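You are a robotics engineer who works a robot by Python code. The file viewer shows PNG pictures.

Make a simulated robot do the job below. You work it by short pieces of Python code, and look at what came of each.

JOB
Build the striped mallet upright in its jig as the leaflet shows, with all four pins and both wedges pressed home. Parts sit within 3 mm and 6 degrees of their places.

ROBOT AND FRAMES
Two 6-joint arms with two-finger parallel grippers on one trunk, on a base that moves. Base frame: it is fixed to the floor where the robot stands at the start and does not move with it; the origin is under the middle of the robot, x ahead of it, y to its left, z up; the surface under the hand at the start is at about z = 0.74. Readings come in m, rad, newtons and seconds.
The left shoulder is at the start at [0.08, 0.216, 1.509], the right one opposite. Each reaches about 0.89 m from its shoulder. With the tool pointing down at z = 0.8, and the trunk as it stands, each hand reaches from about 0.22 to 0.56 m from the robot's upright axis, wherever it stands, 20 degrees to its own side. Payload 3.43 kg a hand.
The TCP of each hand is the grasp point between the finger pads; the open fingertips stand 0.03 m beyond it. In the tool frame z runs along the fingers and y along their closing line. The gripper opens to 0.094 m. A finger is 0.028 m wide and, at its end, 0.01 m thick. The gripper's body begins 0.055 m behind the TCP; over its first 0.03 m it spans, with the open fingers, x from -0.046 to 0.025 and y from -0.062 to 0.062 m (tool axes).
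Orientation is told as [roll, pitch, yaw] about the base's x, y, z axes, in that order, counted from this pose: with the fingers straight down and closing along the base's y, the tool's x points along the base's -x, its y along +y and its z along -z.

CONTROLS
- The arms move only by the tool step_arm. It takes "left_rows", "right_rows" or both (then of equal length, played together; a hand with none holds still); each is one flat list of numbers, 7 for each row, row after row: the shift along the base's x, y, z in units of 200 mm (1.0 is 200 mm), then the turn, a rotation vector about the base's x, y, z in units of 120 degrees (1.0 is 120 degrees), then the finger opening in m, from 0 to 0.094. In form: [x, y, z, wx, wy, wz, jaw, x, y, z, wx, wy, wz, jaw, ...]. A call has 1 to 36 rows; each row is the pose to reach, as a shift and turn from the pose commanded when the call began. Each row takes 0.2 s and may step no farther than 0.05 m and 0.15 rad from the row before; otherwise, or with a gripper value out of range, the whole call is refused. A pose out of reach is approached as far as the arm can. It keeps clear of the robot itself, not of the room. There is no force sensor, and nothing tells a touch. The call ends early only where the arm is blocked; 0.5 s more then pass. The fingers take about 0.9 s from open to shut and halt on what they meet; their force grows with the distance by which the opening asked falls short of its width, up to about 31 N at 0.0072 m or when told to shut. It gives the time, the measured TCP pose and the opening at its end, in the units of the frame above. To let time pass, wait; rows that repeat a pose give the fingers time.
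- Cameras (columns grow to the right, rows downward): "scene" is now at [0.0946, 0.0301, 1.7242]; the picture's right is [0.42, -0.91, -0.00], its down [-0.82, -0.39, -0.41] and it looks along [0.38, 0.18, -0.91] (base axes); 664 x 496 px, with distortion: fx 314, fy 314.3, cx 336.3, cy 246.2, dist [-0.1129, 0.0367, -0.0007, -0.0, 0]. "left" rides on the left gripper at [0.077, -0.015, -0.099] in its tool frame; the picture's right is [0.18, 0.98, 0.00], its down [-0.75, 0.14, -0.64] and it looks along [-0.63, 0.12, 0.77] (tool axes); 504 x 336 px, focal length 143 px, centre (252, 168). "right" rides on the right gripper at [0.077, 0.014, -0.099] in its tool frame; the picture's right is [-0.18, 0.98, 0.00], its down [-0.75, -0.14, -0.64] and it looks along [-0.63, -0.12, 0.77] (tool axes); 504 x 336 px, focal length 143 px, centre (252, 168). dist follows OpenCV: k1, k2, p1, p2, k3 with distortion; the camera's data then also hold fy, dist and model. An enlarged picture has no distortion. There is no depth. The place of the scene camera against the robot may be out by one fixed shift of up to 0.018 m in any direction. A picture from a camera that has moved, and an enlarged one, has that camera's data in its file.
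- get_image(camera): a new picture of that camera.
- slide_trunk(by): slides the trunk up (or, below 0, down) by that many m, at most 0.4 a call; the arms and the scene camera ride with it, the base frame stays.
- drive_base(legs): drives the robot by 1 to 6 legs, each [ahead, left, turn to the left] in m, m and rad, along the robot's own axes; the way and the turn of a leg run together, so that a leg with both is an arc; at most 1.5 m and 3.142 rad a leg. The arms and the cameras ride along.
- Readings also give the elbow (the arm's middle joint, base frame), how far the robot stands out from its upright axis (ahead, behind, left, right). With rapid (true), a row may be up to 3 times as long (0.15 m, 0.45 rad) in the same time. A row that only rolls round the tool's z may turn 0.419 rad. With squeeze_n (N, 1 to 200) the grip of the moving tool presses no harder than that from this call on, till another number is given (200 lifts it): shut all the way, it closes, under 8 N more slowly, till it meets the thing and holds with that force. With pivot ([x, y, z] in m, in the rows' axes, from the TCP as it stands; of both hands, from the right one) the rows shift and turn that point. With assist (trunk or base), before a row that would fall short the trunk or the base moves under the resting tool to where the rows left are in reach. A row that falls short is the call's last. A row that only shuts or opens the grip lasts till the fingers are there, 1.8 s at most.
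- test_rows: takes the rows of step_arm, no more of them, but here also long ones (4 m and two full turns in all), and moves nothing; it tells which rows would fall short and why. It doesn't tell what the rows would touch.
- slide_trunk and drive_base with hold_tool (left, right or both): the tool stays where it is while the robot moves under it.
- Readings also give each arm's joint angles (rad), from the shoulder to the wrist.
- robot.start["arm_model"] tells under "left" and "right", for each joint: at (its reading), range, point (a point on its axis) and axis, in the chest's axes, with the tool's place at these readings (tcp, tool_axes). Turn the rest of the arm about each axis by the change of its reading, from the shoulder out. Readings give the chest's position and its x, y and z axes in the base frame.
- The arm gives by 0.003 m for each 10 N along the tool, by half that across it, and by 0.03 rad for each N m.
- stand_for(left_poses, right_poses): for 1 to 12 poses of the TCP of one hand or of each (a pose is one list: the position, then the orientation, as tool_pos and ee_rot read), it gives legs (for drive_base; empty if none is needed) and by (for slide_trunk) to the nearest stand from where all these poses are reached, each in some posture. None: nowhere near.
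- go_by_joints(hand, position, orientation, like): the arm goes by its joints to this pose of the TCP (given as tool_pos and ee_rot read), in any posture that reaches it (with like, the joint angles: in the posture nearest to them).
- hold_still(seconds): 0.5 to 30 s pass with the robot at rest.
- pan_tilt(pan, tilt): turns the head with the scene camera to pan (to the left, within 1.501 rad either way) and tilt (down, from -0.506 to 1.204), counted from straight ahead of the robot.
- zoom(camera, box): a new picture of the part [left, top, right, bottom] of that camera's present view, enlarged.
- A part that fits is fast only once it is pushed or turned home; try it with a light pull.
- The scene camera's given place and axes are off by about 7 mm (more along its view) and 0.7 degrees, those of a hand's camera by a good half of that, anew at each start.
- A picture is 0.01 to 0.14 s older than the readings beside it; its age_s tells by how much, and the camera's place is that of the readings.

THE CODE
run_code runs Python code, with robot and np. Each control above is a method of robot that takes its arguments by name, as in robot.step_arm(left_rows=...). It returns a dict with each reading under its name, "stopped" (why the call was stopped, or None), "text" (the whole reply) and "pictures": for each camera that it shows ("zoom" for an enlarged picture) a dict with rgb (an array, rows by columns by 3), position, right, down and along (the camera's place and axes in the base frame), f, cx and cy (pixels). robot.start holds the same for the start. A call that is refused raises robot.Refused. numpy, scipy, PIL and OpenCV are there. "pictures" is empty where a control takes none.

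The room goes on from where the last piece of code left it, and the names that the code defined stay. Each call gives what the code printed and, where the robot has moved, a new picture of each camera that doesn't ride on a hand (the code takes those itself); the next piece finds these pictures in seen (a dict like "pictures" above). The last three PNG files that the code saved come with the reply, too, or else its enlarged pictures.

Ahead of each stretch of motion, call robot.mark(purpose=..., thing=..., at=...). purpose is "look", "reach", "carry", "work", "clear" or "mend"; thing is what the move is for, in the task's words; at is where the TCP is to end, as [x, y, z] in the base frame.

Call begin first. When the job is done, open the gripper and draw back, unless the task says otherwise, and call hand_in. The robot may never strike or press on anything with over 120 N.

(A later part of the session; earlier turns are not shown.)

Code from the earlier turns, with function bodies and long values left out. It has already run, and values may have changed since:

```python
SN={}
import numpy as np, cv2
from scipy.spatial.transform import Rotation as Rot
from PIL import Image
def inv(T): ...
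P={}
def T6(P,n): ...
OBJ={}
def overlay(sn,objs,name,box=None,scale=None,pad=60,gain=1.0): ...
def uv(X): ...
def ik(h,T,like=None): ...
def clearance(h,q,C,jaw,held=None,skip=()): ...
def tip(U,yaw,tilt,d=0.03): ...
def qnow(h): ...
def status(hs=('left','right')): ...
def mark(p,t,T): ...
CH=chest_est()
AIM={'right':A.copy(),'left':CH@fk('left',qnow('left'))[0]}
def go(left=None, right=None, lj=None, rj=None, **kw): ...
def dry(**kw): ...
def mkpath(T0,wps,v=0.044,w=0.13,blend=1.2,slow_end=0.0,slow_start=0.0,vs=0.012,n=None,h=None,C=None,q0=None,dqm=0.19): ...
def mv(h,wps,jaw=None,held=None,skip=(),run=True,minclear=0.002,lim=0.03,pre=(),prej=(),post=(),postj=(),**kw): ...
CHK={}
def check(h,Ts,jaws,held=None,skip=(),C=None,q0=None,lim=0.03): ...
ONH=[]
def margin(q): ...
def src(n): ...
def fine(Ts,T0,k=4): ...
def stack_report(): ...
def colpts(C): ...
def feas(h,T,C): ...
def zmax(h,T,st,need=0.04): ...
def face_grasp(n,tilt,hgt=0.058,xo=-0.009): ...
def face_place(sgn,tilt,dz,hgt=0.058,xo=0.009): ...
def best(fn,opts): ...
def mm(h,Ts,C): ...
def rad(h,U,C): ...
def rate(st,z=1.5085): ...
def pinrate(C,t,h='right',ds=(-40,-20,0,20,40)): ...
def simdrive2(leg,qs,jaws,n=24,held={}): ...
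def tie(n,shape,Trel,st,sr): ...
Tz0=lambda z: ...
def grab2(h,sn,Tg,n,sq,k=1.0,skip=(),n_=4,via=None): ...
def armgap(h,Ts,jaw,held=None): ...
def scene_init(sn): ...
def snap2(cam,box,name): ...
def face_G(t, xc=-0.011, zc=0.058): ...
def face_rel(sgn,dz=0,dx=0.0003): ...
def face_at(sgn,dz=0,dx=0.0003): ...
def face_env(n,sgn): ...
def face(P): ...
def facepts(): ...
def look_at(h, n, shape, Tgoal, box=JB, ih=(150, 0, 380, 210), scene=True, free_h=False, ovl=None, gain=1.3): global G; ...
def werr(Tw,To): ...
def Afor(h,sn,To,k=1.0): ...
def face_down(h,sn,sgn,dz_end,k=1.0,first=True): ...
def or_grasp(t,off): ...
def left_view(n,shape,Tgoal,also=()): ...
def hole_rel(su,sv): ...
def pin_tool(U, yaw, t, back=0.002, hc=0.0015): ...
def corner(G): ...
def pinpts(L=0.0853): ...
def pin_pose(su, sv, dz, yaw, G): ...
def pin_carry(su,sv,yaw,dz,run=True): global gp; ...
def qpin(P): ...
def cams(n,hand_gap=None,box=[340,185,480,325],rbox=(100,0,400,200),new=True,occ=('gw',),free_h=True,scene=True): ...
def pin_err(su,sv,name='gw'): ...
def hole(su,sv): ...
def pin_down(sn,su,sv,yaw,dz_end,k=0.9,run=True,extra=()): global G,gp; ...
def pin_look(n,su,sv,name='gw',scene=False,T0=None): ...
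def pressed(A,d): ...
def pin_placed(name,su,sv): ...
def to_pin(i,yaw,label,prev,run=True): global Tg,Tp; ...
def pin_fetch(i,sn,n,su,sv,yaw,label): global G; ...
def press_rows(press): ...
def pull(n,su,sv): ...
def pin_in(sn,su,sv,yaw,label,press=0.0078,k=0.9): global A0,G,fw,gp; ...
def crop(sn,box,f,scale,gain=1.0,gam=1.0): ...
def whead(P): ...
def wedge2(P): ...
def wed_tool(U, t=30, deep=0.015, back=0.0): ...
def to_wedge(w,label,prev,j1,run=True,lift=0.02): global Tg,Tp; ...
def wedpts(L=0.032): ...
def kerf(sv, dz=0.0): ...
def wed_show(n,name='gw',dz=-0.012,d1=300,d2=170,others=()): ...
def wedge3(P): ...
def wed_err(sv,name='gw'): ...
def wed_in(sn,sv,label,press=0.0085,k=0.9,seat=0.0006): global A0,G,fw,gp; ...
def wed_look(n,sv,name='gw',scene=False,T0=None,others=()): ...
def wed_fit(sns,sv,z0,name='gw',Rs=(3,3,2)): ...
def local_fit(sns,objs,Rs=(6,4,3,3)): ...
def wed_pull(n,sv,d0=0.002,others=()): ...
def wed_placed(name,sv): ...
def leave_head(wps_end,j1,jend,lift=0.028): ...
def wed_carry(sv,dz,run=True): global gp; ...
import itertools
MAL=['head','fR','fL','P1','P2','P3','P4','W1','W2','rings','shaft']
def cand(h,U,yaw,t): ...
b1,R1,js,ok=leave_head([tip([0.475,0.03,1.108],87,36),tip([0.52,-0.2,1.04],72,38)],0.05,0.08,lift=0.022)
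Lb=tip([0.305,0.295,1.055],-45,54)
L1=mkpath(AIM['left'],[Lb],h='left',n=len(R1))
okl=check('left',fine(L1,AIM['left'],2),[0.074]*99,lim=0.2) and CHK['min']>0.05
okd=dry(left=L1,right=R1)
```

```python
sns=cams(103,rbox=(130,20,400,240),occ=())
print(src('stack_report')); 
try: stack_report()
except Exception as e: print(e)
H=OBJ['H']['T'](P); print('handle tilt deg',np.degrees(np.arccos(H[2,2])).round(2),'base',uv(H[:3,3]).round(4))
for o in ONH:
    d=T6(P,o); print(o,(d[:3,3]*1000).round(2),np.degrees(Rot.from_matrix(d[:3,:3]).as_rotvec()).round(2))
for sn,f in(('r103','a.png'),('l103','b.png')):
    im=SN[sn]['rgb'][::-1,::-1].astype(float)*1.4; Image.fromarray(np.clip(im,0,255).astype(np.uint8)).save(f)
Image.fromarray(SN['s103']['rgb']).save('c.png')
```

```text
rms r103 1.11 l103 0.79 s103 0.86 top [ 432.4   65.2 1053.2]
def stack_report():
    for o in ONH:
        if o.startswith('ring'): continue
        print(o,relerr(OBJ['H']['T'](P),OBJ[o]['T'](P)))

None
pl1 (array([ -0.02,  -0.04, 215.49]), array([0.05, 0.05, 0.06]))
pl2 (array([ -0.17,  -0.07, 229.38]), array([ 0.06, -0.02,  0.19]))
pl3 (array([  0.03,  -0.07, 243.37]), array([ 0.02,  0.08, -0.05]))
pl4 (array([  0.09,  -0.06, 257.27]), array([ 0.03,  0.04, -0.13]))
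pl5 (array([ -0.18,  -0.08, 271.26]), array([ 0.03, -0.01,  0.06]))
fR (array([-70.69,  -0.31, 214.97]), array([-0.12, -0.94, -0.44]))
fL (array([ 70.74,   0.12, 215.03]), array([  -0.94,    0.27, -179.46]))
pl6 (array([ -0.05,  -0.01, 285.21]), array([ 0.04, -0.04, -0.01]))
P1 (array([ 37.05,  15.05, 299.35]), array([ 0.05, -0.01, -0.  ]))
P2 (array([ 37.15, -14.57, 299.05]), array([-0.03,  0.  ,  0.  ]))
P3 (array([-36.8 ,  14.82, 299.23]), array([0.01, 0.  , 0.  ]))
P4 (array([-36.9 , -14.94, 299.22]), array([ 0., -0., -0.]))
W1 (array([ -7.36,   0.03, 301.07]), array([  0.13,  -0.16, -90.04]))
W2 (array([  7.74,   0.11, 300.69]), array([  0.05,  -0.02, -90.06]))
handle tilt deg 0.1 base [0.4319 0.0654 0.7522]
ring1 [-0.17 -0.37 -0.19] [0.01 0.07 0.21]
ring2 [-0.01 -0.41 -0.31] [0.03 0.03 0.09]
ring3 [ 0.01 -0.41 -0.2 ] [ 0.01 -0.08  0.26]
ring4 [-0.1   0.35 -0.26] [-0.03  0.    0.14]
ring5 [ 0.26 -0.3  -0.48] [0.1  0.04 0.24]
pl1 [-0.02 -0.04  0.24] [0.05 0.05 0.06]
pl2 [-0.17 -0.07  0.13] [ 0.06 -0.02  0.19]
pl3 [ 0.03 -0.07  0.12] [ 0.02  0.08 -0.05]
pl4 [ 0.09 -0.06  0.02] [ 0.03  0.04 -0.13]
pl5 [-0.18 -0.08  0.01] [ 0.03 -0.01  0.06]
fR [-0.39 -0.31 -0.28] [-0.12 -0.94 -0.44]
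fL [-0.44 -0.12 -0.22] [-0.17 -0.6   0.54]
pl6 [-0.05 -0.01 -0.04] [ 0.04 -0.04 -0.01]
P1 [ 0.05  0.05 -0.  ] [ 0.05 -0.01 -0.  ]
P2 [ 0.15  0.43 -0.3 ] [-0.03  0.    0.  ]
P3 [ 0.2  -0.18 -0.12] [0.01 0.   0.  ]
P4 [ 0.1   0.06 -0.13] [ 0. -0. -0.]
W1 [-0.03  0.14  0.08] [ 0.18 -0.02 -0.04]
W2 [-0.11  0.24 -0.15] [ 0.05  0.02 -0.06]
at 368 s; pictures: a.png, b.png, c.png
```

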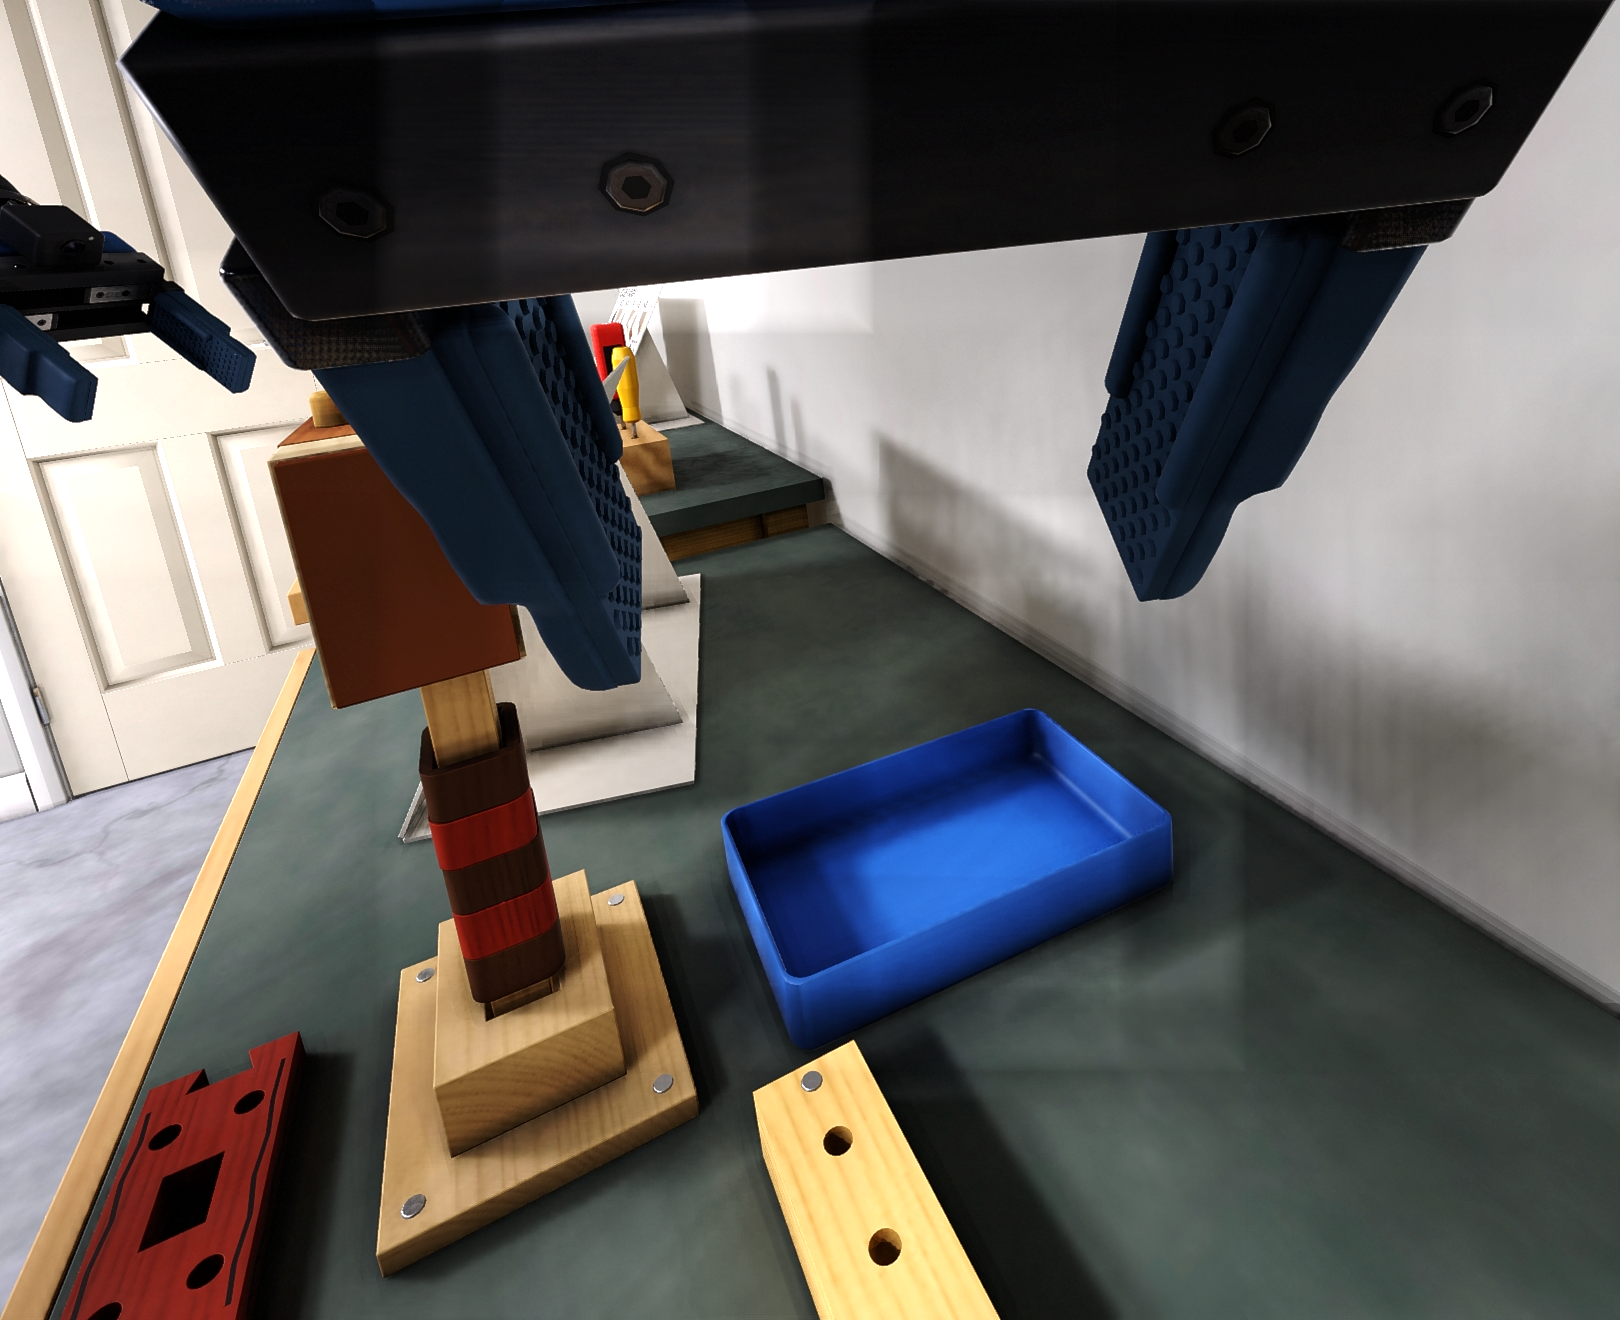

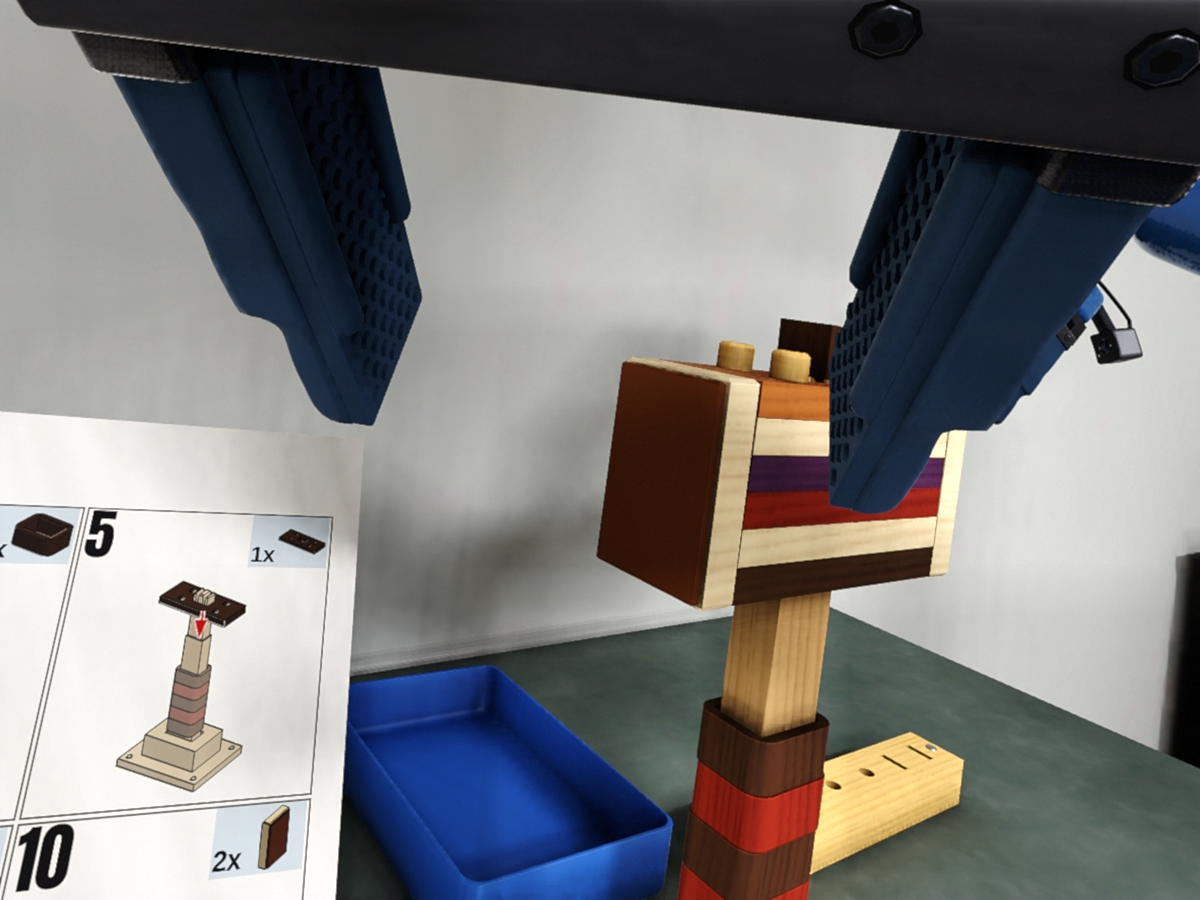

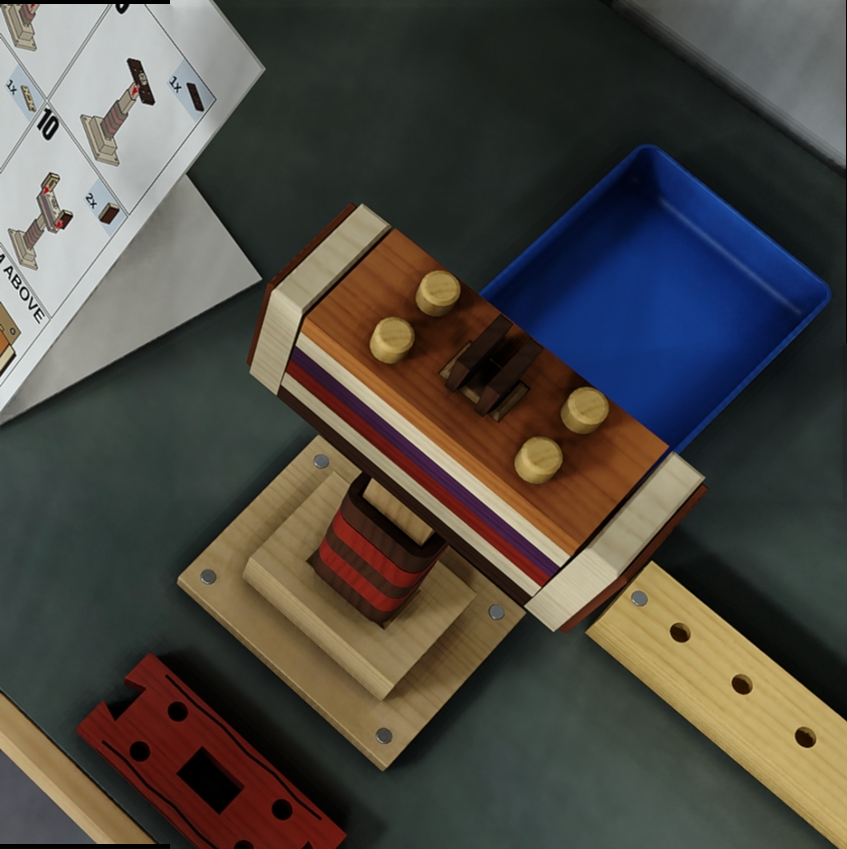

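```python
p=robot.zoom(camera='left',box=[230,0,504,190])['pictures']['zoom']['rgb']; Image.fromarray(p[::-1,::-1]).resize((p.shape[1]*2,p.shape[0]*2),Image.BICUBIC).save('a.png'); print(p.shape)
snap2('left',[270,0,480,170],'l104'); im=SN['l104']['rgb'][::-1,::-1]; Image.fromarray(im).save('a.png')
snap2('scene',[275,95,395,262],'s104'); Image.fromarray(SN['s104']['rgb']).save('b.png')
T=OBJ['pCr']['T'](P); print(uv(T[:3,3])); overlay('s103',['pCr','jig','rack'],'c.png',box=[0,0,846,846],scale=1)
```

```text
(336, 504, 3)
[0.3011 0.0522 0.7399]
s103 box [0, 0, 846, 846] scale 1.000
at 368 s; pictures: a.png, b.png, c.png
```

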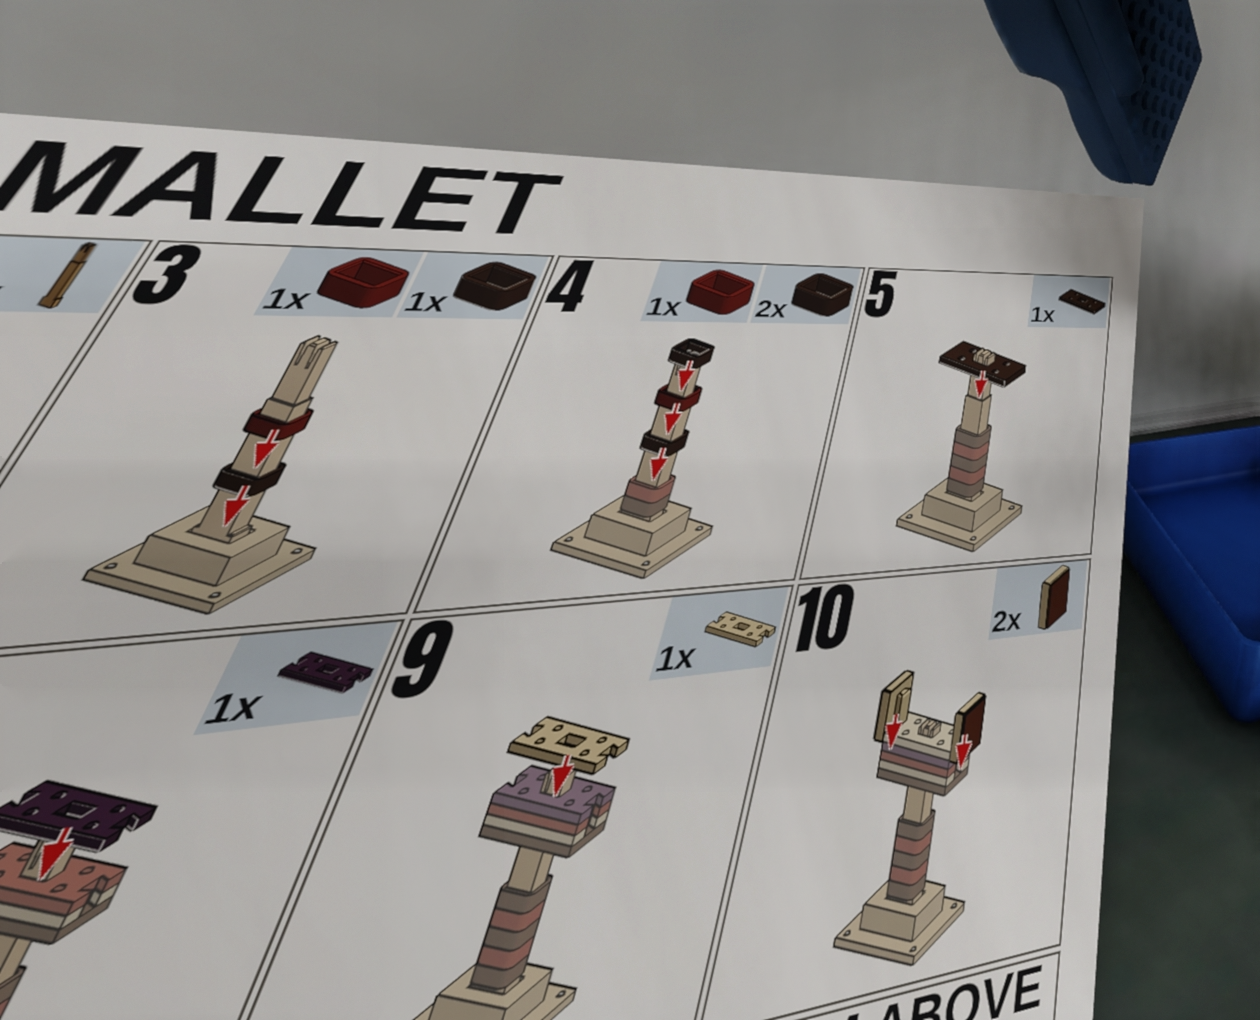

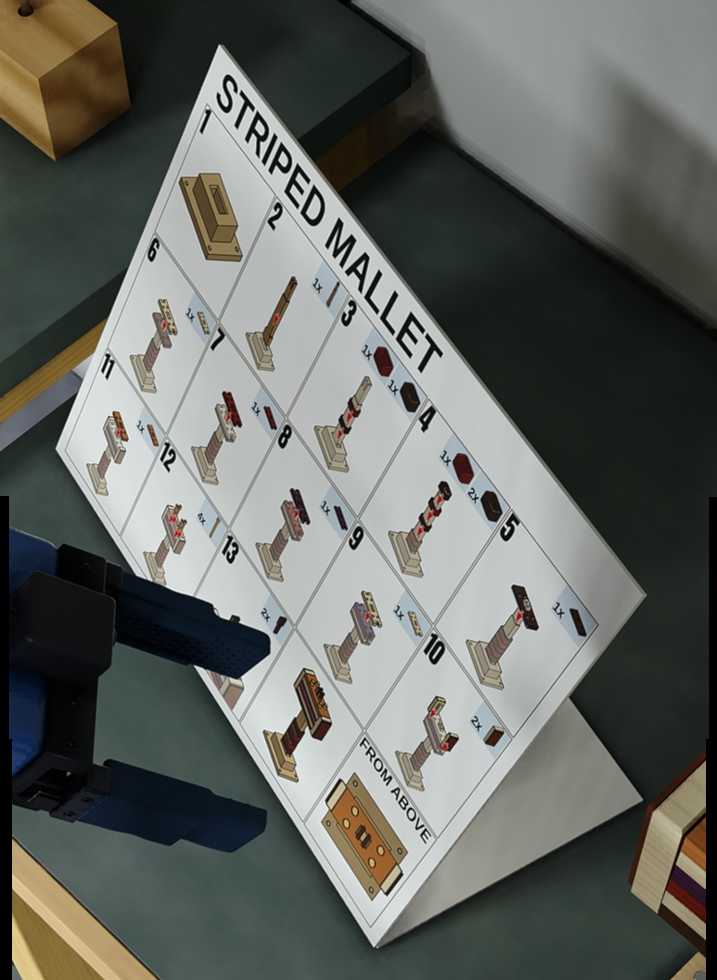

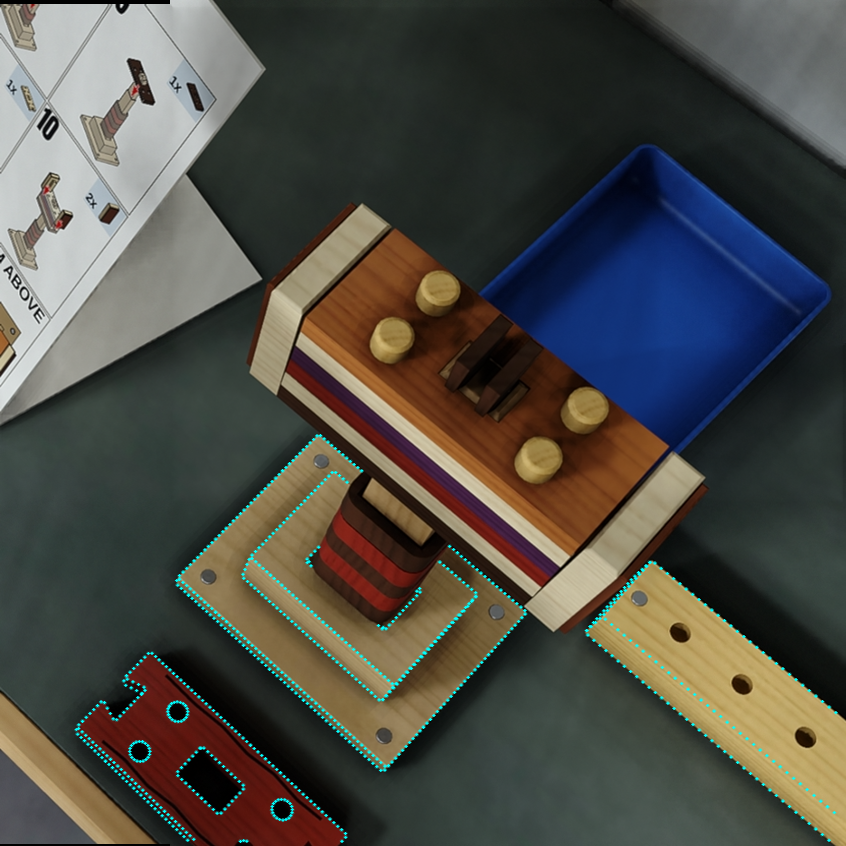

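Request:
hand_in()

```text
Handed in.
```

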